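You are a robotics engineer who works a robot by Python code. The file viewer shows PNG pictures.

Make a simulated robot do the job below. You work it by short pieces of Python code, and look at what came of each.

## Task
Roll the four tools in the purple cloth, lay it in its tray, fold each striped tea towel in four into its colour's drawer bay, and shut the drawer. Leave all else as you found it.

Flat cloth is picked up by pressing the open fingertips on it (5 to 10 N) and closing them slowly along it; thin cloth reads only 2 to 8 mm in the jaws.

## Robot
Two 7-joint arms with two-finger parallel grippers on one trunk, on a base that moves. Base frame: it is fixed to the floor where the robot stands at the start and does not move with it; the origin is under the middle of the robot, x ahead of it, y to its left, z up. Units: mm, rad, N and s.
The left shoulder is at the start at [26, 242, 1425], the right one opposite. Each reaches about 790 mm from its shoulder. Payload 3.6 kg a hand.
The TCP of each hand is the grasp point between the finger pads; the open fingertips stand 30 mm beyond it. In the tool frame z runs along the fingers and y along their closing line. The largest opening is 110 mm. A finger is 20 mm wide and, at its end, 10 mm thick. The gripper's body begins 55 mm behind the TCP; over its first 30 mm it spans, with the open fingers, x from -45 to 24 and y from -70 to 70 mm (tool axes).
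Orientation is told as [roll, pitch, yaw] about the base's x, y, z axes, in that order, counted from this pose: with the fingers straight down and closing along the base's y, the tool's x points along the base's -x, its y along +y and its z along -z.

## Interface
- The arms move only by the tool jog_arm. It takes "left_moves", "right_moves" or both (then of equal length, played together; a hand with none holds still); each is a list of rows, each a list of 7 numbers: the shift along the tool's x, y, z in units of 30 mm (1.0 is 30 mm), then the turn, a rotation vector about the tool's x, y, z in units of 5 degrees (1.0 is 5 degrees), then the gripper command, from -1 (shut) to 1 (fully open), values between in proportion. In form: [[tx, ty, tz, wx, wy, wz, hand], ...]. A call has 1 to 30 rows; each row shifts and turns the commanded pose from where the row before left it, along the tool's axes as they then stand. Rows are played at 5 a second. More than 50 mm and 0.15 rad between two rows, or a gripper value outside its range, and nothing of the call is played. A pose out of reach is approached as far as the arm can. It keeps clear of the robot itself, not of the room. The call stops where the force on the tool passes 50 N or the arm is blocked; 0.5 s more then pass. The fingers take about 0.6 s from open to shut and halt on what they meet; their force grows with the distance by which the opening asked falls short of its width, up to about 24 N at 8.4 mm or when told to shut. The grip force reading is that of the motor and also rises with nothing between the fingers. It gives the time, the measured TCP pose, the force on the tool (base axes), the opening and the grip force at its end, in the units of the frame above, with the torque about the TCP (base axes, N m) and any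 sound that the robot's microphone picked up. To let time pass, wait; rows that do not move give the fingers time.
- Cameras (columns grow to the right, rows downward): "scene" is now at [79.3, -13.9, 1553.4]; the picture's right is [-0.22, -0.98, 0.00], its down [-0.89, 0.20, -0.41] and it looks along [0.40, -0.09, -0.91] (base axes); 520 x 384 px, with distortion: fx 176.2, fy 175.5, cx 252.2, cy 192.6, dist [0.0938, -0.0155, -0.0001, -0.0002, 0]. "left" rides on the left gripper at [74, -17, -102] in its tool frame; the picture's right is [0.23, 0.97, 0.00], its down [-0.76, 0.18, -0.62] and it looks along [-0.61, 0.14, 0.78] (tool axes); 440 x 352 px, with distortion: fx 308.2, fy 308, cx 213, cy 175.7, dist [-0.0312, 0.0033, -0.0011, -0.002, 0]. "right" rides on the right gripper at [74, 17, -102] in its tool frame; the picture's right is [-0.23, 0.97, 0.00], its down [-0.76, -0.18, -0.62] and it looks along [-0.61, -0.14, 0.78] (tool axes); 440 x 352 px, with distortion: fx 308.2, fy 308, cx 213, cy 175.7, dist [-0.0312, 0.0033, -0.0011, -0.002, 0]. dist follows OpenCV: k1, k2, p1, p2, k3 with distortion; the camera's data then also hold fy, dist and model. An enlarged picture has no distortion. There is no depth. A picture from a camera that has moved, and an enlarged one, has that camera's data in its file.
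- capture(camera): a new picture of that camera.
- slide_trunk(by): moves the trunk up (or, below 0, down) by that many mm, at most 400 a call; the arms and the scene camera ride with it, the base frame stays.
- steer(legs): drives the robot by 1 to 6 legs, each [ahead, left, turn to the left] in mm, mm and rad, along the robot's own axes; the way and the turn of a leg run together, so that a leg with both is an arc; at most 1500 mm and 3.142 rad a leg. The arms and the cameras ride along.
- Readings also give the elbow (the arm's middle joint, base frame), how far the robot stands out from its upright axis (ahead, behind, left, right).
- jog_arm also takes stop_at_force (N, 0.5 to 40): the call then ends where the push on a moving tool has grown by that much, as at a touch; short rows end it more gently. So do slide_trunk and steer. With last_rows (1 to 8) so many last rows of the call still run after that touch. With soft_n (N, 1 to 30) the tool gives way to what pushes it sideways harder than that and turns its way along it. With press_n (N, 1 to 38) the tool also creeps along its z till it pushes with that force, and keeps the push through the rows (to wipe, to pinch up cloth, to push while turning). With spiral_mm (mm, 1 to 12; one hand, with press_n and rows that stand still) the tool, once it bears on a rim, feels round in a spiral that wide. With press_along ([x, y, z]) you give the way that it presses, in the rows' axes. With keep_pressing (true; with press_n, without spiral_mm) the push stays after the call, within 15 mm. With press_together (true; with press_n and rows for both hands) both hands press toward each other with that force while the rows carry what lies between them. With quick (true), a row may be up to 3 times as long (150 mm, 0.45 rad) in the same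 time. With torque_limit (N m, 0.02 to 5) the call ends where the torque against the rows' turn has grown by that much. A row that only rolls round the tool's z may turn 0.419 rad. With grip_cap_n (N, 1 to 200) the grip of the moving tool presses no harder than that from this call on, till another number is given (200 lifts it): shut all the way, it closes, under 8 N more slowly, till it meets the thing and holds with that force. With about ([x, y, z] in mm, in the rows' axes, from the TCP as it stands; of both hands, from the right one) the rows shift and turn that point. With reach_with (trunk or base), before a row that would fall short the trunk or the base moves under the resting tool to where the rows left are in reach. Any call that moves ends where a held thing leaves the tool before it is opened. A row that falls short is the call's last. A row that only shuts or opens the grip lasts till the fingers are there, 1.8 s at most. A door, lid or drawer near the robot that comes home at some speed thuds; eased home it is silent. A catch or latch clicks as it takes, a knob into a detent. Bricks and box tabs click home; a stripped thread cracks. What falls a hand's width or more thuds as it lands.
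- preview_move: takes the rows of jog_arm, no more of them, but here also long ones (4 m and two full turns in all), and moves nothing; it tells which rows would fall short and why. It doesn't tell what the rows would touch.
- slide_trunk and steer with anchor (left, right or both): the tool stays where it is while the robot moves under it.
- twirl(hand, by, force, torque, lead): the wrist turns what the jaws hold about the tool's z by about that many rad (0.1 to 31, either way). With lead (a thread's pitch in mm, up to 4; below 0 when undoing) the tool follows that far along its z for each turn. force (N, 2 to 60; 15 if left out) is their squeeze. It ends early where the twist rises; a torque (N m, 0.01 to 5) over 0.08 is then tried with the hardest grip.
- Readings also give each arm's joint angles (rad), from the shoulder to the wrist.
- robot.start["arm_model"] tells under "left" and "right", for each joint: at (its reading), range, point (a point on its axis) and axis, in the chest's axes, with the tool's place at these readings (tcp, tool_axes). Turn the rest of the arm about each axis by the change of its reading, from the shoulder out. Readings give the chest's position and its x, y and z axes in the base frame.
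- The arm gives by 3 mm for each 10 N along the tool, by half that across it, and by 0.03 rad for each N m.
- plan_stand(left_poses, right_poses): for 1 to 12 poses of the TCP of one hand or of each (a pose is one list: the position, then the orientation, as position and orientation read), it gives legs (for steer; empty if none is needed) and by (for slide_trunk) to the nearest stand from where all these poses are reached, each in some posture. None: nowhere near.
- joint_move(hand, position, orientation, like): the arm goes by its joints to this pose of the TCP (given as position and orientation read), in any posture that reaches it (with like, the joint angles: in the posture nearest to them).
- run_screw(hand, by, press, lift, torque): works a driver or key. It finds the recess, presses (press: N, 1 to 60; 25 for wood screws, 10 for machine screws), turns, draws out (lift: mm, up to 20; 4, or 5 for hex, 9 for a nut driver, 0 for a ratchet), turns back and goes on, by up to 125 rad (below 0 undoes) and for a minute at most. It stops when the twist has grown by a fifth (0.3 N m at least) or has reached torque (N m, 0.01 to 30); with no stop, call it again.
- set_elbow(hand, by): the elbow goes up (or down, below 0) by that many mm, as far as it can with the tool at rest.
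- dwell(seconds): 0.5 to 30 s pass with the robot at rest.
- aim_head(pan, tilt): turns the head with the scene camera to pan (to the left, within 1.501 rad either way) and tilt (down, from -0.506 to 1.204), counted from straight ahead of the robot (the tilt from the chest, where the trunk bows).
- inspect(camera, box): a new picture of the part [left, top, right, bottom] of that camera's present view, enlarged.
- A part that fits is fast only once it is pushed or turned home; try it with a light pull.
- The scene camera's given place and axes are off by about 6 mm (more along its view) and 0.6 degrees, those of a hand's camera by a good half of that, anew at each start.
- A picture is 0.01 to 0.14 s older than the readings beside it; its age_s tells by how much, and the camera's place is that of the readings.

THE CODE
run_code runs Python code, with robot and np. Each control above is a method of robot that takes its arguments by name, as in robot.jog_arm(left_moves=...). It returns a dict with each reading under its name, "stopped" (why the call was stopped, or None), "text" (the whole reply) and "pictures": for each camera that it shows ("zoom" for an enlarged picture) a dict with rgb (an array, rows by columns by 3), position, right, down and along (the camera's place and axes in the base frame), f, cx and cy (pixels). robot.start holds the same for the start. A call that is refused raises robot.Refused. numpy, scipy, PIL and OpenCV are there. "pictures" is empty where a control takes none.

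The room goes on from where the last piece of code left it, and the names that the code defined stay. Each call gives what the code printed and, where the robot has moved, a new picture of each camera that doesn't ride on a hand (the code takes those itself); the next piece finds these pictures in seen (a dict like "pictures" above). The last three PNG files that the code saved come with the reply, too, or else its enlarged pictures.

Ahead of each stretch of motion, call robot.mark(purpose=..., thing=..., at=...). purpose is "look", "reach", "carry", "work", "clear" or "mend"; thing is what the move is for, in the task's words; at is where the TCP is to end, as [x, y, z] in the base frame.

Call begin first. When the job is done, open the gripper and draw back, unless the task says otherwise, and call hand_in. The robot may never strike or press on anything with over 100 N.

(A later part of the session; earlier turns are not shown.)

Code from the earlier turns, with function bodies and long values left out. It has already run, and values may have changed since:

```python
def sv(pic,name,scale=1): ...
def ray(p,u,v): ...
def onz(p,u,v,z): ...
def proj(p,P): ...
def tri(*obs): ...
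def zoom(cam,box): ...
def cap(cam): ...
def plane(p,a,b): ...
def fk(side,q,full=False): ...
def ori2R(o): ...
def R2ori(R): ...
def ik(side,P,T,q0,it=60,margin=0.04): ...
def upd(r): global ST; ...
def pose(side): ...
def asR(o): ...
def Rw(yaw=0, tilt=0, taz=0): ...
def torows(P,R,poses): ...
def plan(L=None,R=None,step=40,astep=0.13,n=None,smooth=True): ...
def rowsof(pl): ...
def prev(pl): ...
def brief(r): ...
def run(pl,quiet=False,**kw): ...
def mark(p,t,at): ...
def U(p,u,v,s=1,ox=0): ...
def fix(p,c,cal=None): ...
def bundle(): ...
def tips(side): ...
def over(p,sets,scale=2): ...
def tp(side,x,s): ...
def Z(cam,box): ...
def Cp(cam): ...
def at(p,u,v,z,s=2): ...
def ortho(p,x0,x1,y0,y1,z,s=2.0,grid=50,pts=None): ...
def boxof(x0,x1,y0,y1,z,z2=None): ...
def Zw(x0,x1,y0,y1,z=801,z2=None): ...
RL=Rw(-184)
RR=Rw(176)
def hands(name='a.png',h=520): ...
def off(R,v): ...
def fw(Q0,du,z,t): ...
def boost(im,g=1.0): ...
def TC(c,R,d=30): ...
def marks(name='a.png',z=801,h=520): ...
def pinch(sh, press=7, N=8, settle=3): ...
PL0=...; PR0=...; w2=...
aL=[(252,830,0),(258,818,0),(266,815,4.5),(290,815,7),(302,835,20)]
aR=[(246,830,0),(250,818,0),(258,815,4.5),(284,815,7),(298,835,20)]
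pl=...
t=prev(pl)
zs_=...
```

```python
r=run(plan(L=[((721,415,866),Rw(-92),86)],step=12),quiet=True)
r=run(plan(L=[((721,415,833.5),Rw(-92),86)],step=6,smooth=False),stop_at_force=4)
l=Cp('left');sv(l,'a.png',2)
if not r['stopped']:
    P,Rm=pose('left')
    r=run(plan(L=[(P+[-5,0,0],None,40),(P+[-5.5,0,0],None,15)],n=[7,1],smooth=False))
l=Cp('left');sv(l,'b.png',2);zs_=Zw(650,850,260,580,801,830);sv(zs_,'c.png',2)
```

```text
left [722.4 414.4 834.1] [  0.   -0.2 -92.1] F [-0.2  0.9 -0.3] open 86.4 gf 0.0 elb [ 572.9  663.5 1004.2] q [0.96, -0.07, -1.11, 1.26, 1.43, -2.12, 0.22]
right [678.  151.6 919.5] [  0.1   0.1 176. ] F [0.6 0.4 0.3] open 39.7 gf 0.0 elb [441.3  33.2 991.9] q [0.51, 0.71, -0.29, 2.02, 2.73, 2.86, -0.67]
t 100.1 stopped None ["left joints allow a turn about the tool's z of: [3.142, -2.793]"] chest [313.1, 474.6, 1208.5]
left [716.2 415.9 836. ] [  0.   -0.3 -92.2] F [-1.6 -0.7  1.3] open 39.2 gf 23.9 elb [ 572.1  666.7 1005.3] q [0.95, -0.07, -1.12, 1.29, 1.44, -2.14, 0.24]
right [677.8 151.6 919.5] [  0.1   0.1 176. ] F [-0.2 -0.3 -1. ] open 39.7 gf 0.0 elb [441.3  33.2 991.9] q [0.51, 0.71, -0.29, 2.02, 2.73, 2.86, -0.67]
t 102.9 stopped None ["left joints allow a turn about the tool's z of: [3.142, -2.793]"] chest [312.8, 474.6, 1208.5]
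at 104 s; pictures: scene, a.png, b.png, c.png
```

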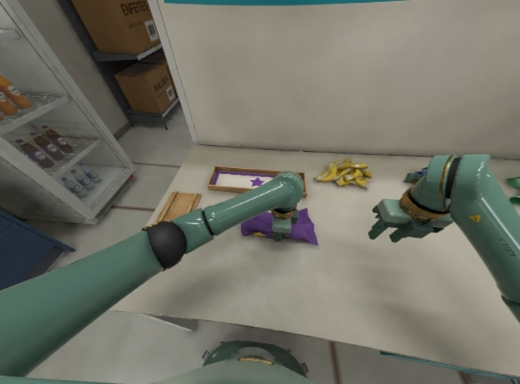

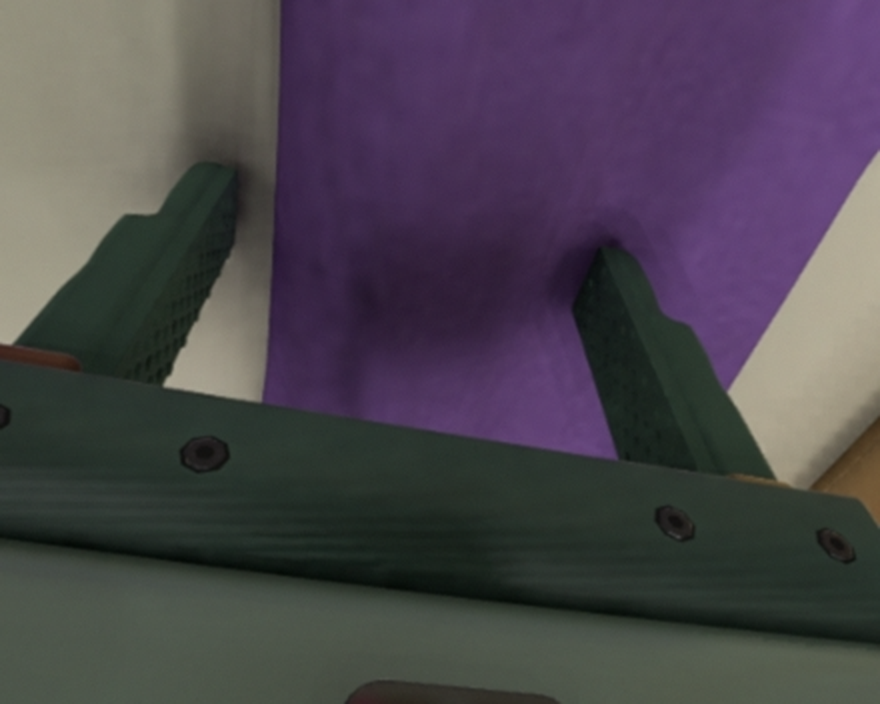

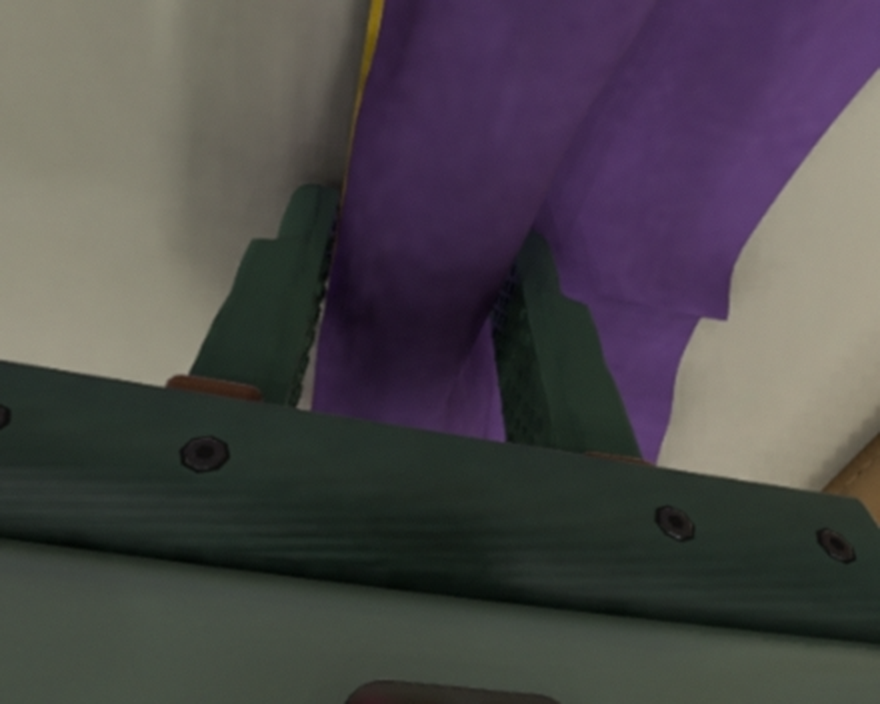

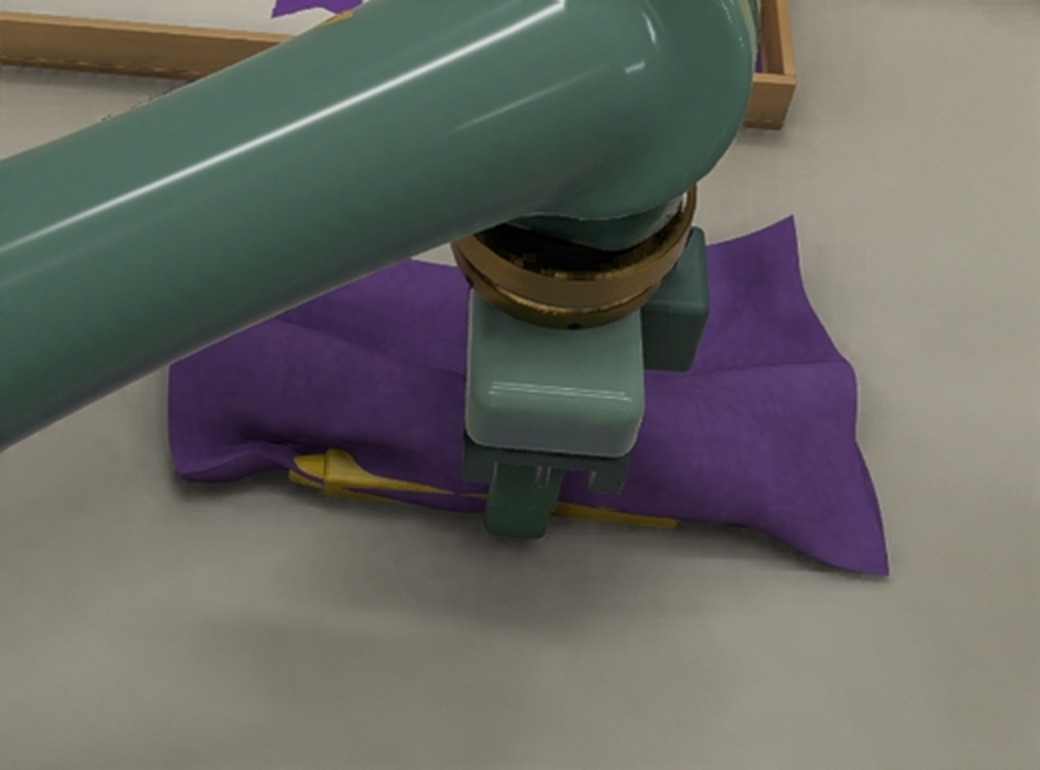

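```python
za_=Zw(680,730,430,540,810);sv(za_,'a.png',2)
zb_=Zw(670,720,290,400,810);sv(zb_,'b.png',2)
zl=Z('left',[130,0,260,104]);sv(zl,'c.png',2)
```

```text
at 109 s; pictures: a.png, b.png, c.png
```

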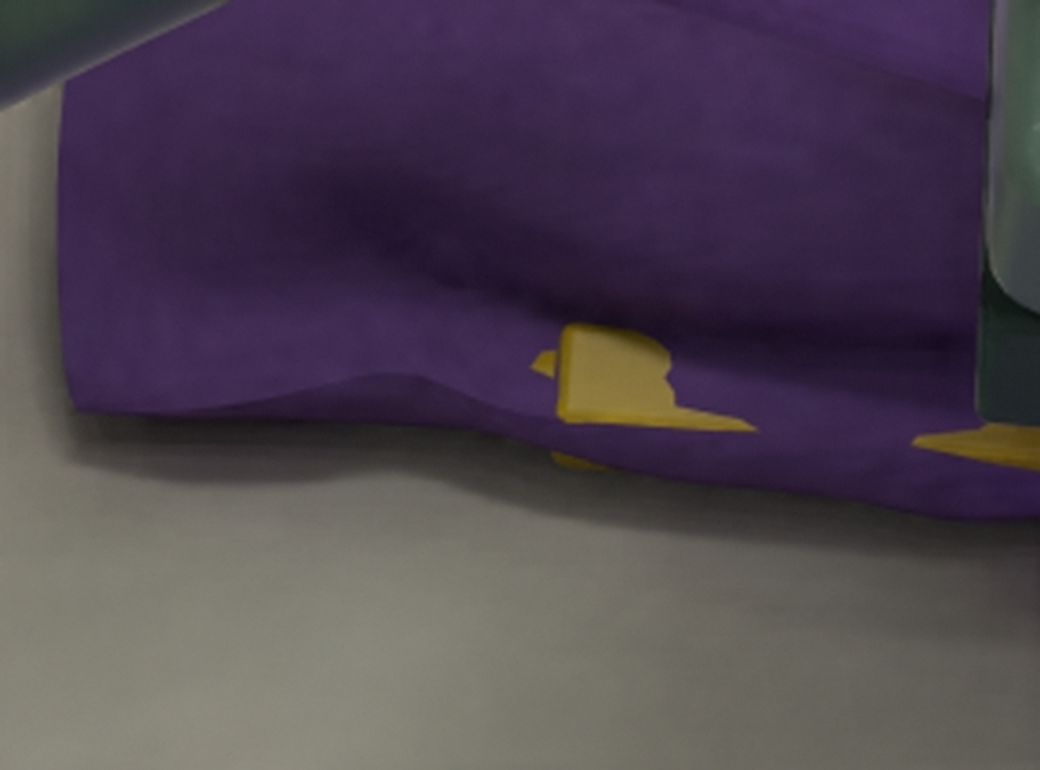

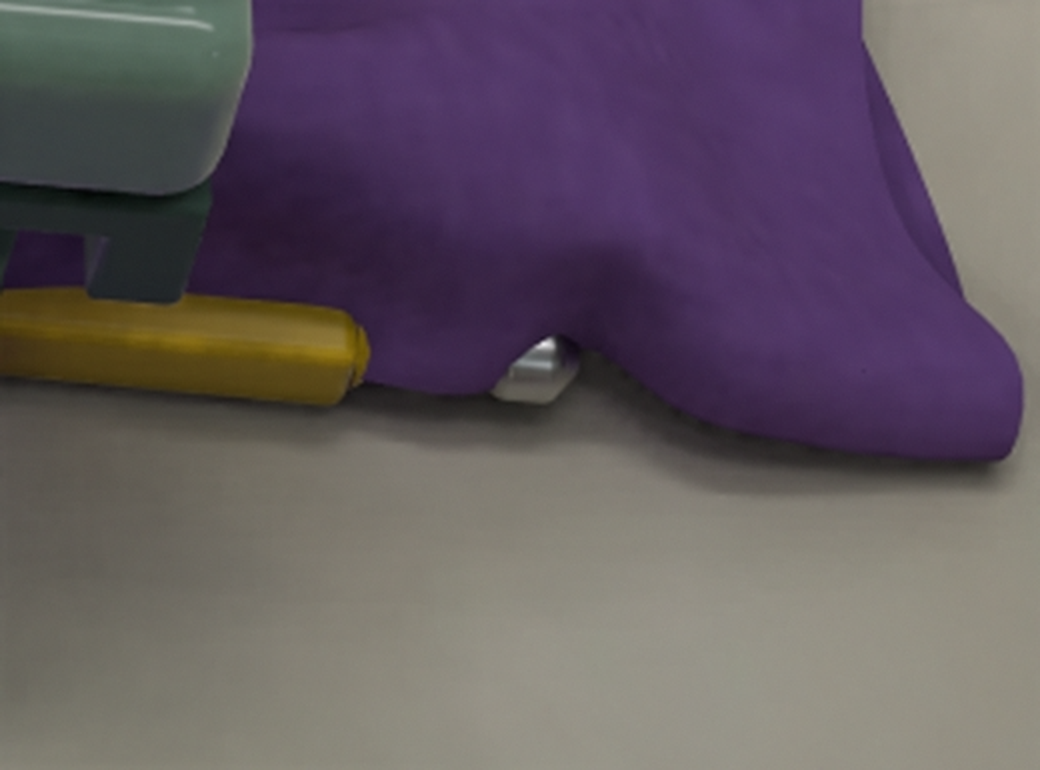

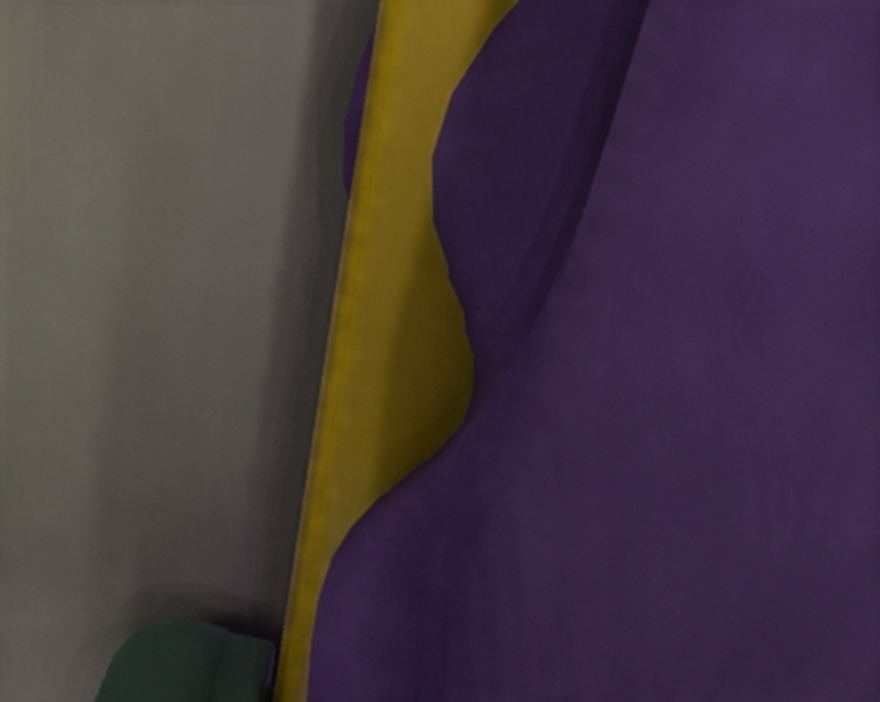

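```python
P,Rm=pose('left')
mark('mend','the roll',P+[0,60,70])
r=run(plan(L=[(P+[0,0,1],None,55),(P+[0,0,2],None,62),(P+[0,0,45],None,62),(P+[-10,110,75],None,62)],n=[1,1,2,0],step=35,smooth=False))
l=Cp('left');sv(l,'b.png',2);zs_=Zw(650,850,260,580,801,830);sv(zs_,'c.png',2)
```

```text
left [705.7 524.8 909.3] [  0.1  -0.4 -92.2] F [0.2 0.1 0. ] open 62.3 gf 0.0 elb [ 584.8  775.5 1023.2] q [1.02, 0.3, -1.07, 1.77, 1.88, -2.42, 0.53]
right [678.1 151.4 919.3] [  0.1   0.1 176. ] F [-0.2 -0.1 -0.5] open 39.7 gf 0.1 elb [441.3  33.2 991.9] q [0.51, 0.71, -0.29, 2.02, 2.73, 2.86, -0.67]
t 111.2 stopped None ["left joints allow a turn about the tool's z of: [3.665, -2.618]"] chest [313.3, 474.4, 1208.5]
at 111 s; pictures: scene, b.png, c.png
```

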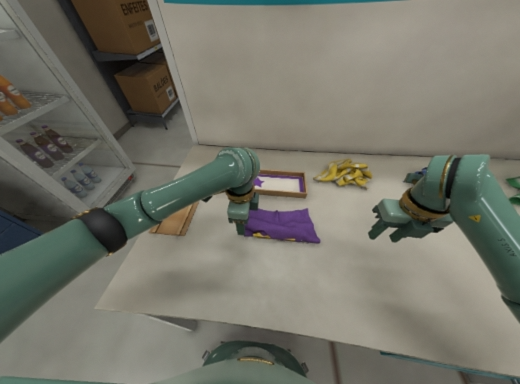

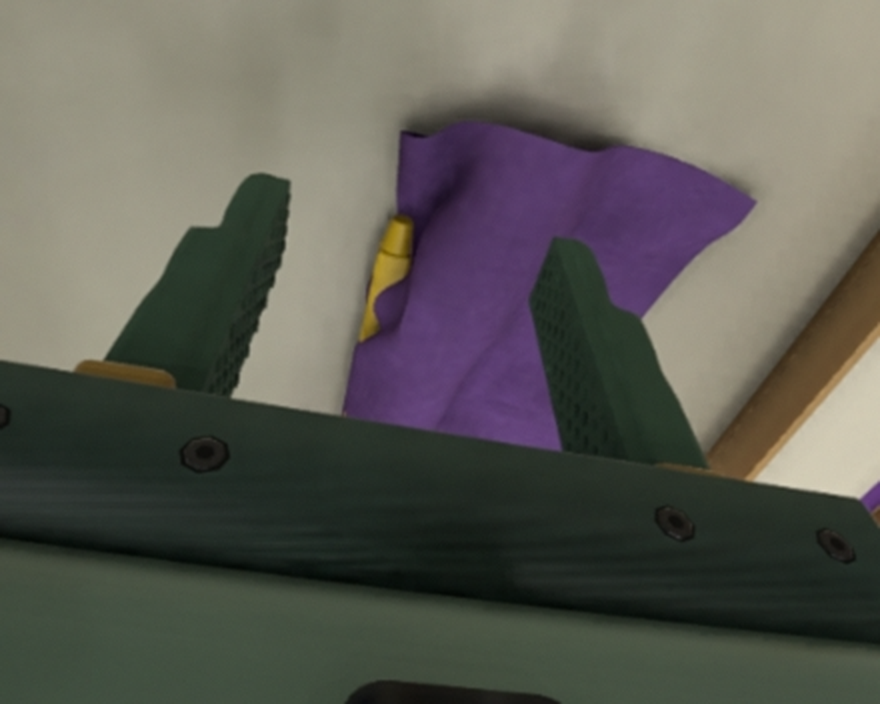

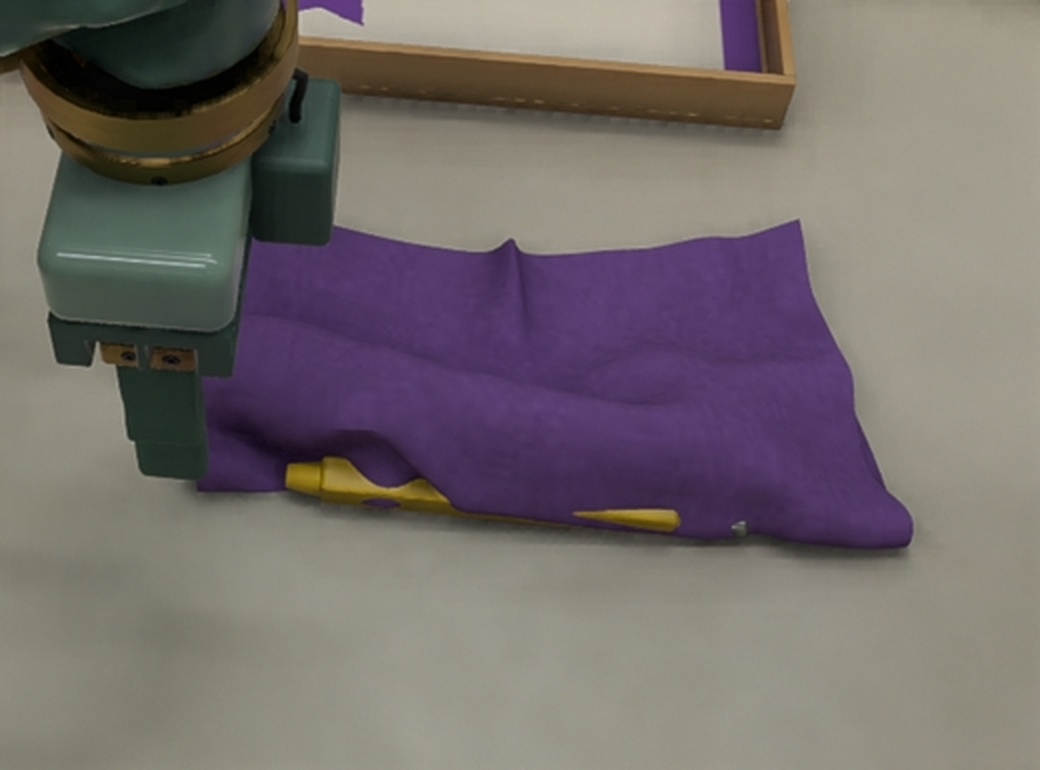

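```python
r=upd(robot.dwell(seconds=2));print(r['t'])
zs_=Zw(660,780,280,550,801,830);sv(zs_,'c.png',2)
zl=Z('left',[150,50,330,194]);sv(zl,'b.png',2)
```

```text
113.2
at 113 s; pictures: scene, c.png, b.png
```

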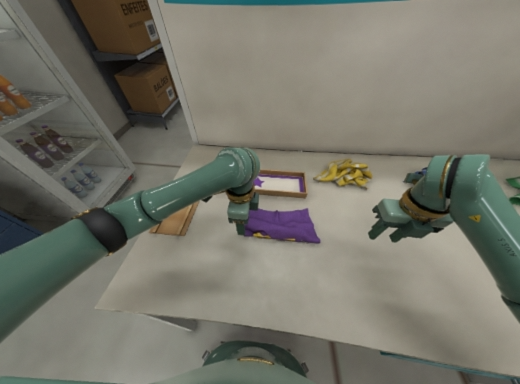

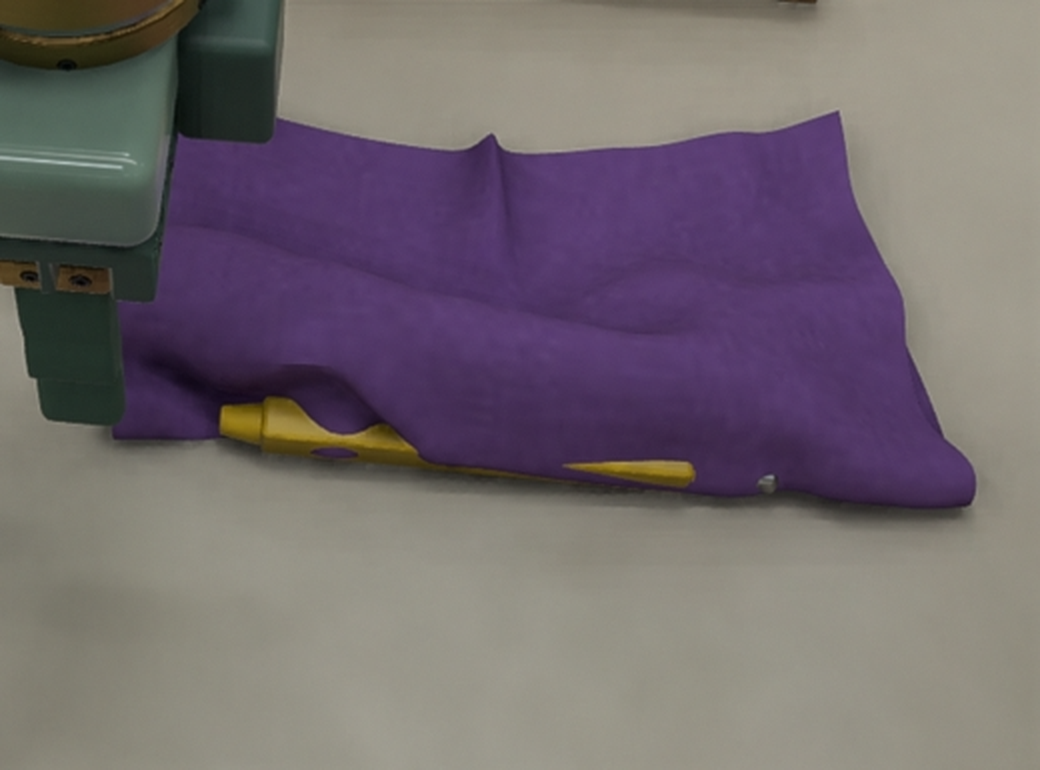

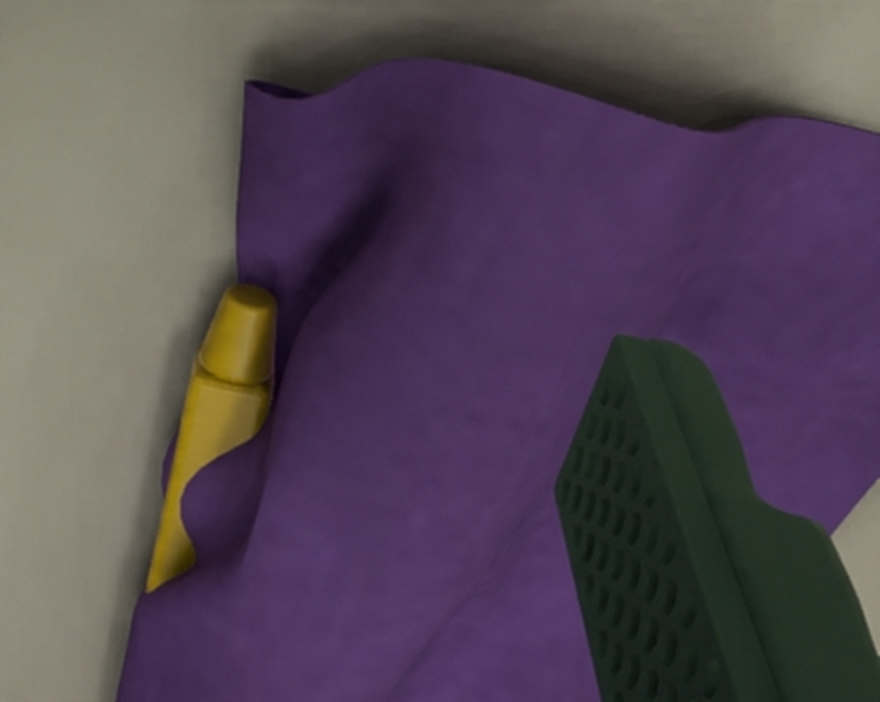

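```python
print('tail end',tri(U(zs_,220,422,2),U(zl,250,296,2)))
print('handle corner near top',tri(U(zs_,265,428,2),U(zl,193,372,2)))
print('handle corner far top',tri(U(zs_,270,397,2),U(zl,268,392,2)))
print('right end top near',at(zs_,692,466,814),'ball',at(zs_,768,483,808))
print('tail corners',at(zs_,838,112,803),at(zl,880,135,803))
```

```text
tail end (array([702.8, 494.6, 806.1]), [0.5, 0.5])
handle corner near top (array([697.2, 482.4, 812.2]), [1.1, 1.1])
handle corner far top (array([708.5, 480.9, 810.8]), [0.3, 0.3])
right end top near [692.9 362.  814. ] ball [692.1 339.9 808. ]
tail corners [826.6 300.9 803. ] [787.  534.4 803. ]
at 113 s; pictures: none, as the robot has not moved
```

```python
mark('mend','the yellow tool',[699,493,833])
r=run(plan(L=[((699,495,872),Rw(-92),22),((698.5,493,856),Rw(-92),22)],step=[20,8]))
l=Cp('left');over(l,[(l,[[p[0],p[1],808] for p in tips('left')],'yellow')]).save('a.png')
```

```text
left [698.2 493.  858. ] [ -0.2   0.1 -91.8] F [0.2 0.1 0.4] open 22.1 gf 0.1 elb [564.9 744.4 989.5] q [0.9, 0.18, -1.07, 1.64, 1.64, -2.34, 0.42]
right [679.  151.8 919. ] [  0.1   0.1 176. ] F [0.  0.8 0.9] open 39.7 gf 0.0 elb [441.3  33.2 991.9] q [0.51, 0.71, -0.28, 2.02, 2.74, 2.86, -0.67]
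t 114.8 stopped None ["left joints allow a turn about the tool's z of: [3.316, -2.618]"] chest [314.2, 474.6, 1207.1]
at 115 s; pictures: scene, a.png
```

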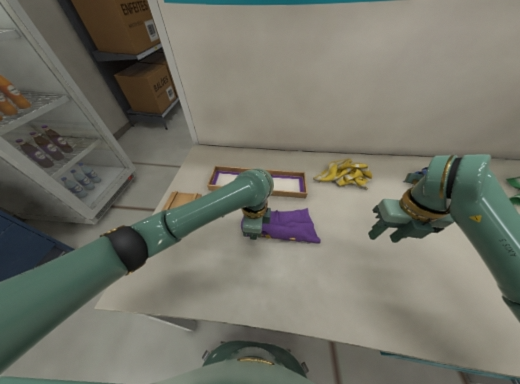

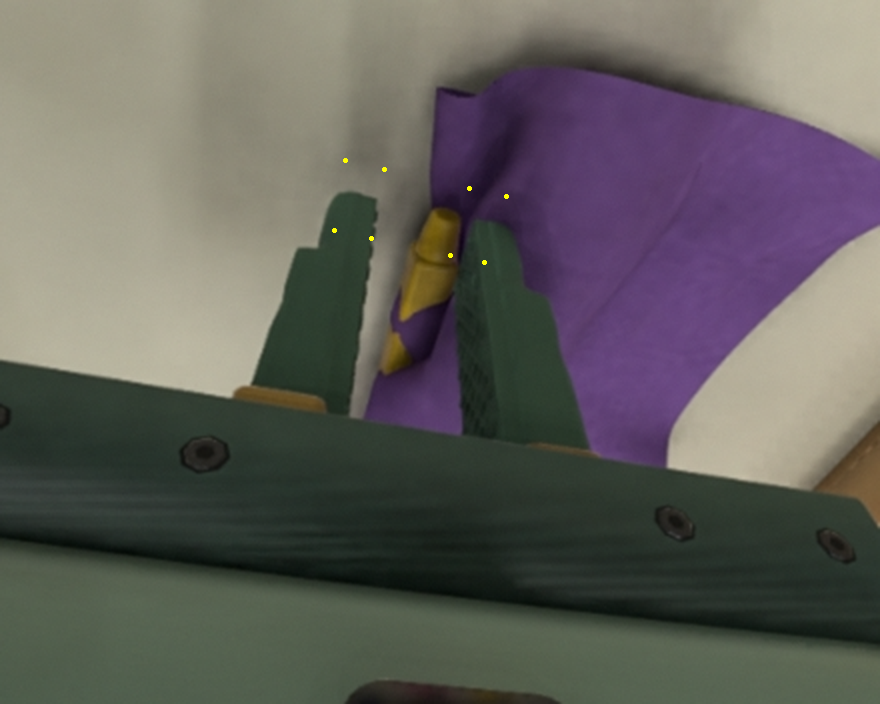

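```python
r=run(plan(L=[((701,490,850),Rw(-92),22),((701,490,834),Rw(-92),22)],step=[5,2],smooth=False),stop_at_force=3.5)
l=Cp('left');sv(l,'a.png',2);zs_=Zw(660,780,280,550,801,830);sv(zs_,'c.png',2)
```

```text
left [701.9 490.2 844.1] [ -0.1   0.1 -91.9] F [0.  0.5 1.1] open 22.1 gf 0.1 elb [561.  736.9 986.4] q [0.88, 0.16, -1.06, 1.59, 1.58, -2.3, 0.36]
right [678.8 151.9 919.1] [  0.1   0.1 176. ] F [-0.4 -0.3  0.6] open 39.7 gf 0.0 elb [441.3  33.2 991.9] q [0.51, 0.71, -0.28, 2.02, 2.74, 2.86, -0.67]
t 116.5 stopped stopped in row 6 (left hand): the force on the tool changed by as much as was asked; the commanded pose now lies on the row's line, as far along as the tool got ["left joints allow a turn about the tool's z of: [3.316, -2.618]", "stopped in row 6 (left hand): the force on the tool changed by as much as was asked; the commanded pose now lies on the row's line, as far along as the tool got"] chest [313.9, 474.8, 1207.2]
at 117 s; pictures: scene, a.png, c.png
```

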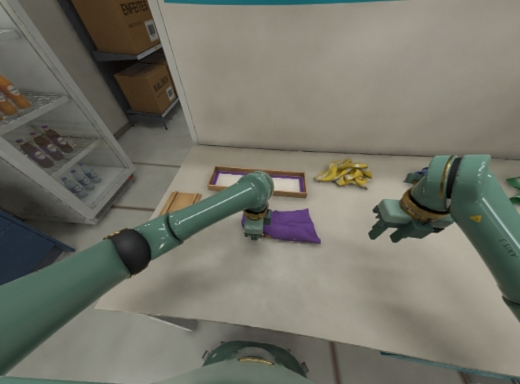

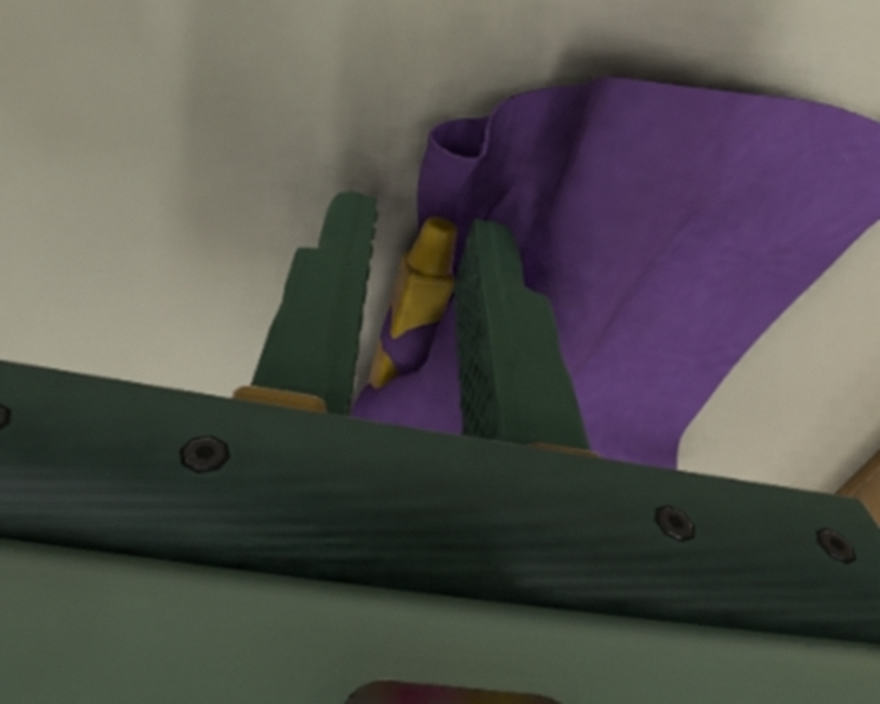

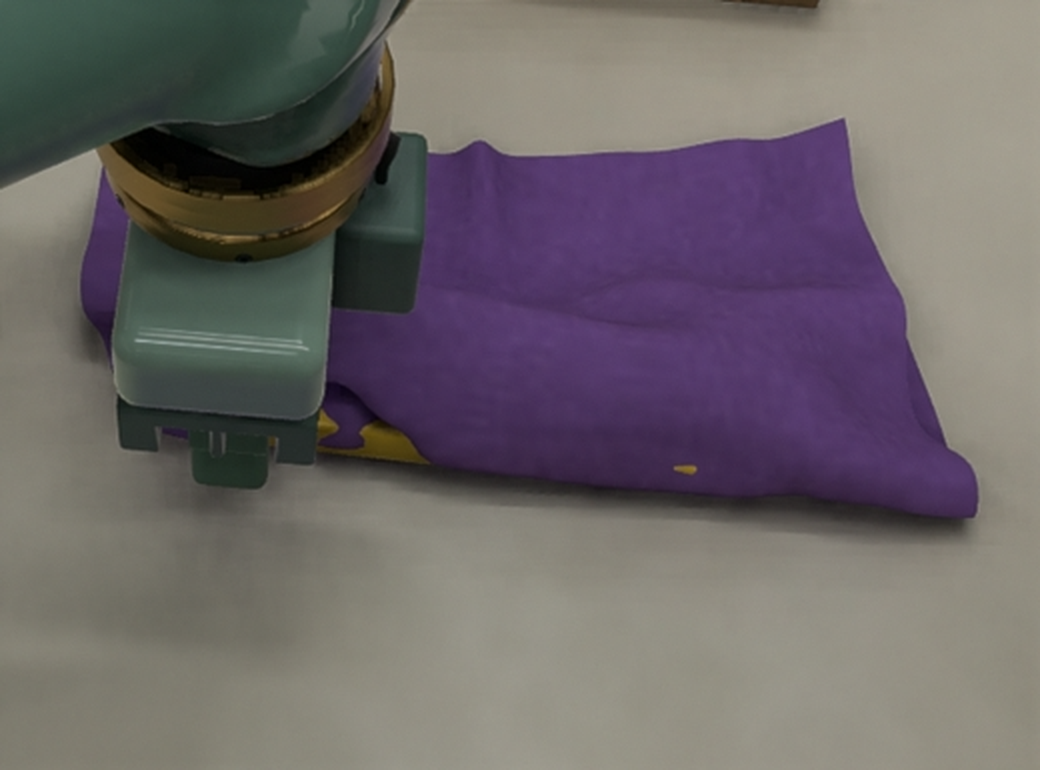

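```python
r=run(plan(L=[((700,488,849),),((689,476,849),),((689,475,845.5),)],step=6,smooth=False),quiet=True)
P,Rm=pose('left');g=22/55-1
d=Rm.T@np.array([-12,26,0.])
rows=[[0,0,0,0,0,0,g]]*3+[[d[0]/30/8,d[1]/30/8,0,0,0,0,g]]*8
r=upd(robot.jog_arm(left_moves=rows,press_n=3));brief(r)
l=Cp('left');sv(l,'a.png',2);zs_=Zw(660,780,280,550,801,830);sv(zs_,'c.png',2)
```

```text
left [677.2 500.8 843.7] [  0.    0.1 -92. ] F [-0.3 -0.4 -0.2] open 22.1 gf 0.1 elb [552.7 757.3 979. ] q [0.85, 0.22, -1.1, 1.72, 1.6, -2.31, 0.43]
right [679.  151.8 919.1] [  0.1   0.1 176. ] F [-0.2  0.4 -0.5] open 39.7 gf 0.0 elb [441.3  33.2 991.9] q [0.51, 0.71, -0.28, 2.02, 2.74, 2.86, -0.67]
t 120.7 stopped None ["left joints allow a turn about the tool's z of: [3.316, -2.443]"] chest [314.2, 474.8, 1207.1]
at 121 s; pictures: scene, a.png, c.png
```

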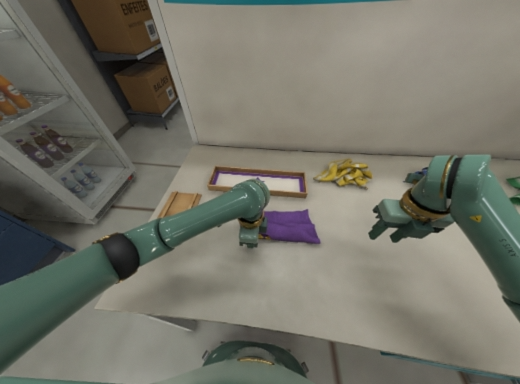

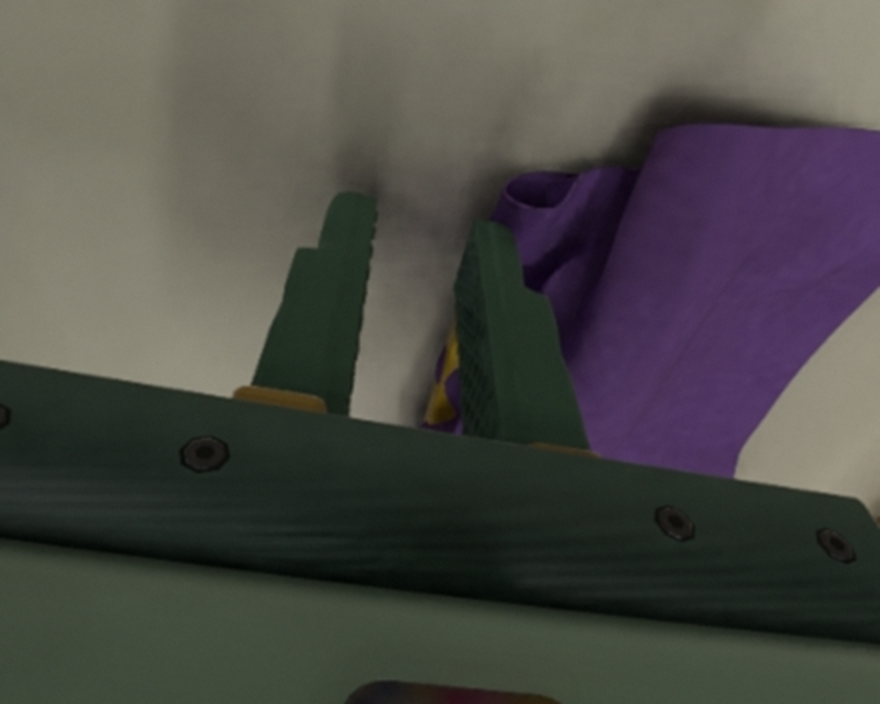

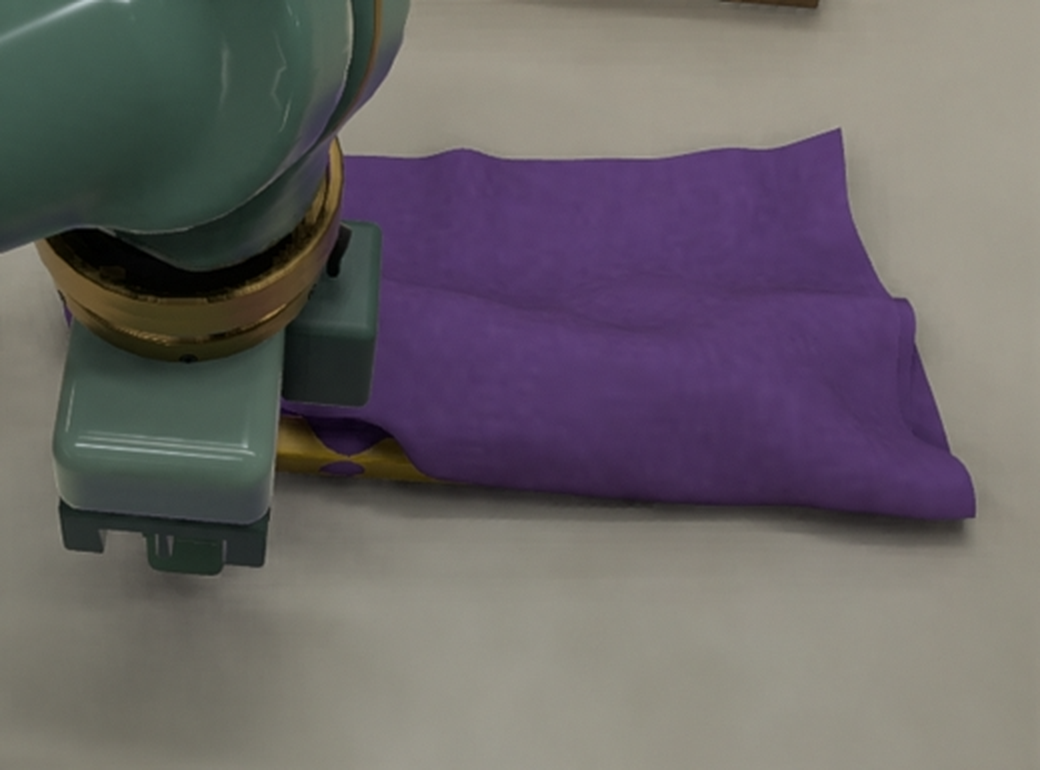

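```python
r=run(plan(L=[((678,500,852),),((693,492,856),None,24)],step=7,smooth=False))
l=Cp('left');over(l,[(l,[[p[0],p[1],808] for p in tips('left')],'yellow')]).save('a.png');zs_=Zw(660,780,280,550,801,830);sv(zs_,'c.png',2)
```

```text
left [692.7 490.9 854.6] [ -0.3   0.1 -91.9] F [ 0.2 -0.8  0.5] open 24.1 gf 0.0 elb [563.2 741.7 992.3] q [0.9, 0.19, -1.09, 1.65, 1.64, -2.32, 0.43]
right [679.1 151.8 919.1] [  0.1   0.1 176. ] F [ 0.4 -0.2 -1. ] open 39.7 gf 0.0 elb [441.3  33.2 991.9] q [0.51, 0.71, -0.28, 2.02, 2.74, 2.86, -0.67]
t 122.3 stopped None ["left joints allow a turn about the tool's z of: [3.316, -2.618]"] chest [314.2, 474.7, 1207.2]
at 122 s; pictures: scene, a.png, c.png
```

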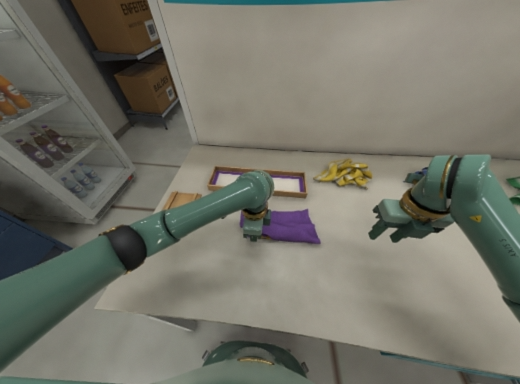

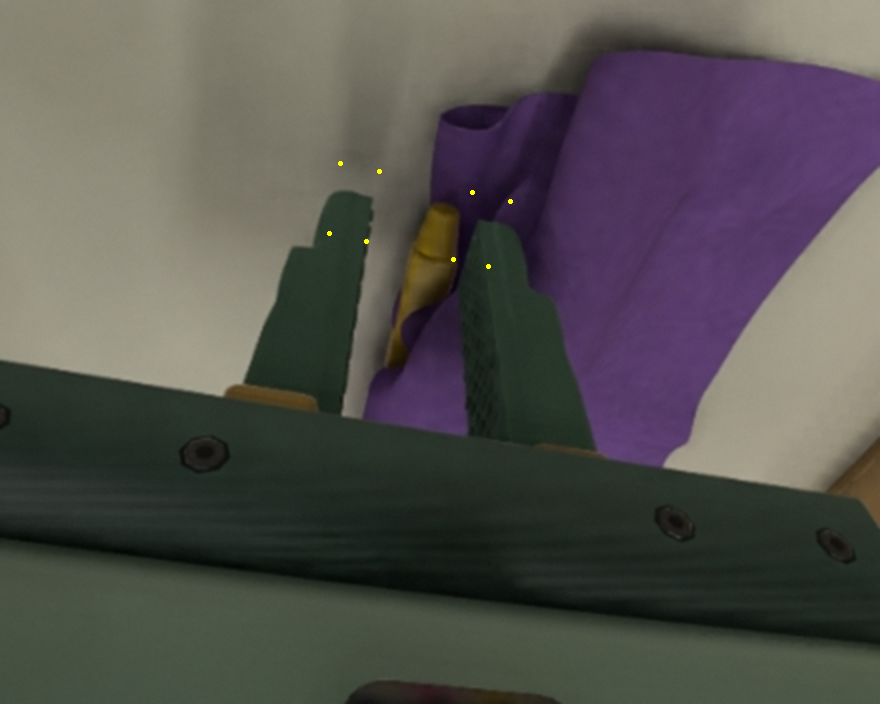

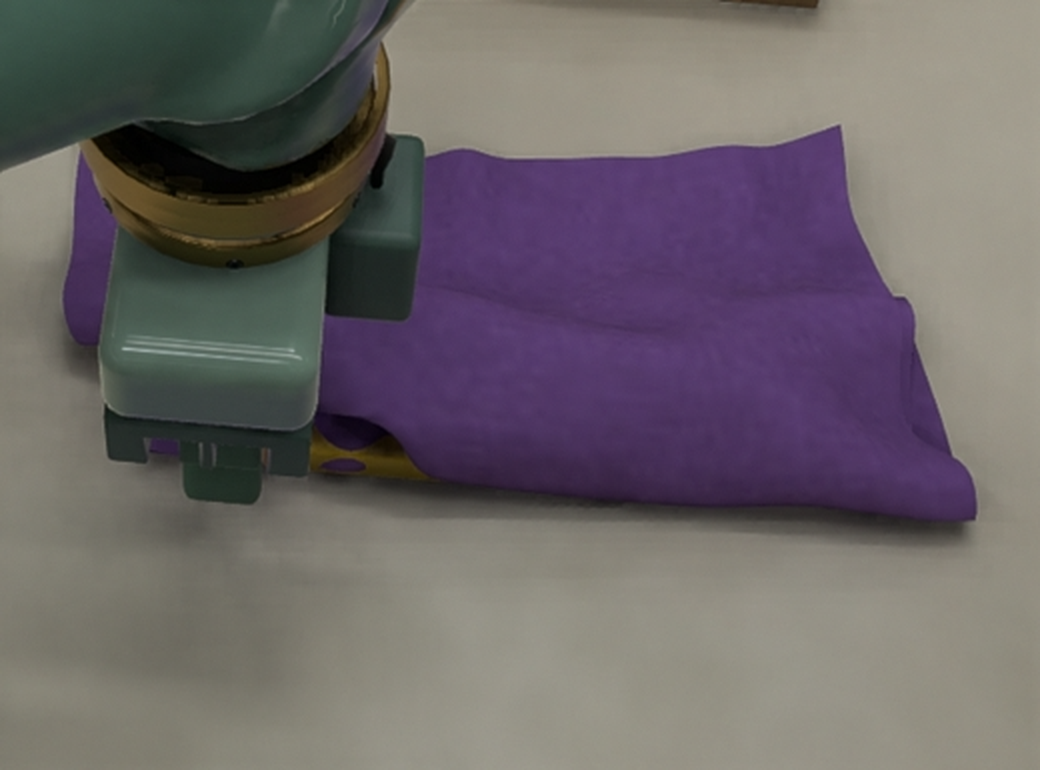

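```python
r=run(plan(L=[((693.3,491,846),Rw(-92),24),((693.3,491,834),Rw(-92),24)],step=[4,1.5],smooth=False),stop_at_force=4)
l=Cp('left');sv(l,'a.png',2)
```

```text
left [694.3 491.7 844.4] [  0.3  -0.5 -92. ] F [ 0.5 -0.2  3. ] open 24.1 gf 0.0 elb [559.5 744.  983.7] q [0.87, 0.18, -1.09, 1.64, 1.57, -2.28, 0.37]
right [678.9 151.9 919.1] [  0.1   0.1 176. ] F [1.1 0.1 0.4] open 39.7 gf 0.0 elb [441.3  33.2 991.9] q [0.51, 0.71, -0.28, 2.02, 2.74, 2.86, -0.67]
t 124.3 stopped stopped in row 7 (left hand): the force on the tool changed by as much as was asked; the commanded pose now lies on the row's line, as far along as the tool got ["left joints allow a turn about the tool's z of: [3.316, -2.618]", "stopped in row 7 (left hand): the force on the tool changed by as much as was asked; the commanded pose now lies on the row's line, as far along as the tool got"] chest [314.0, 474.8, 1207.2]
at 124 s; pictures: scene, a.png
```

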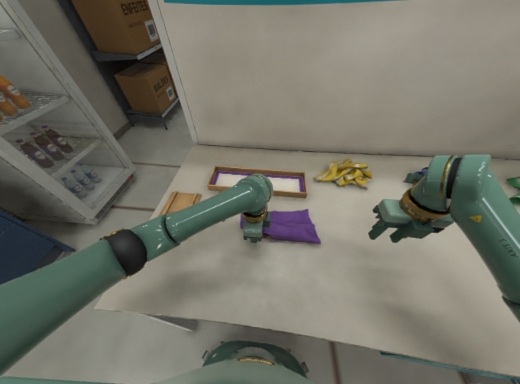

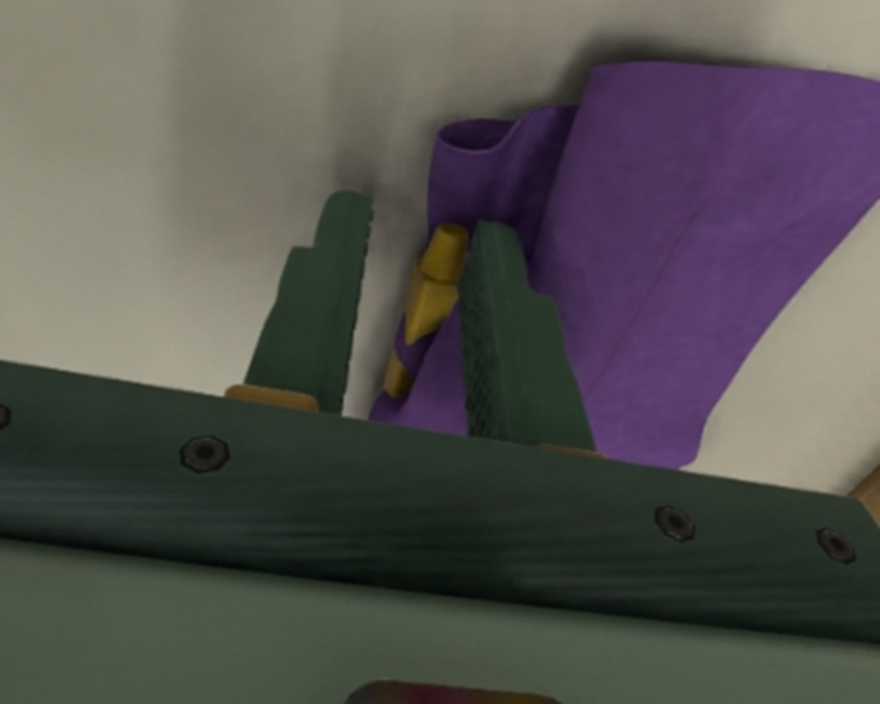

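```python
mark('mend','the free end of the purple cloth',[805,510,840])
pl=plan(L=[((694,492,870),None,28),((770,510,885),Rw(-170),32),((795,510,875),RL,32)],R=[((690,170,915),None,38),((775,290,890),None,32),((805,322,875),RR,32)],step=[20,30,20])
t=prev(pl);print(t)
r=run(pl);l,rr=marks('a.png',802);zs_=Zw(660,860,260,580,801,830);sv(zs_,'c.png',2)
```

```text
(16, 'every row is in reach')
left [795.2 508.7 874.1] [ -0.6  -0.3 175.7] F [-0.1 -0.1  0.4] open 32.2 gf 0.1 elb [ 594.   708.3 1020.3] q [1.02, 0.07, -0.9, 1.24, 1.53, -2.27, -1.55]
right [803.7 321.8 874.9] [  0.2   0.  175.9] F [-0.4  0.9  0. ] open 32.0 gf 0.0 elb [550.9 214.1 982.2] q [0.82, 0.09, -0.46, 1.37, 2.48, 2.57, -0.52]
t 128.0 stopped None ["left joints allow a turn about the tool's z of: [1.396, -4.712]", "right joints allow a turn about the tool's z of: [3.142, -2.618]"] chest [314.1, 474.7, 1207.6]
at 128 s; pictures: scene, a.png, c.png
```

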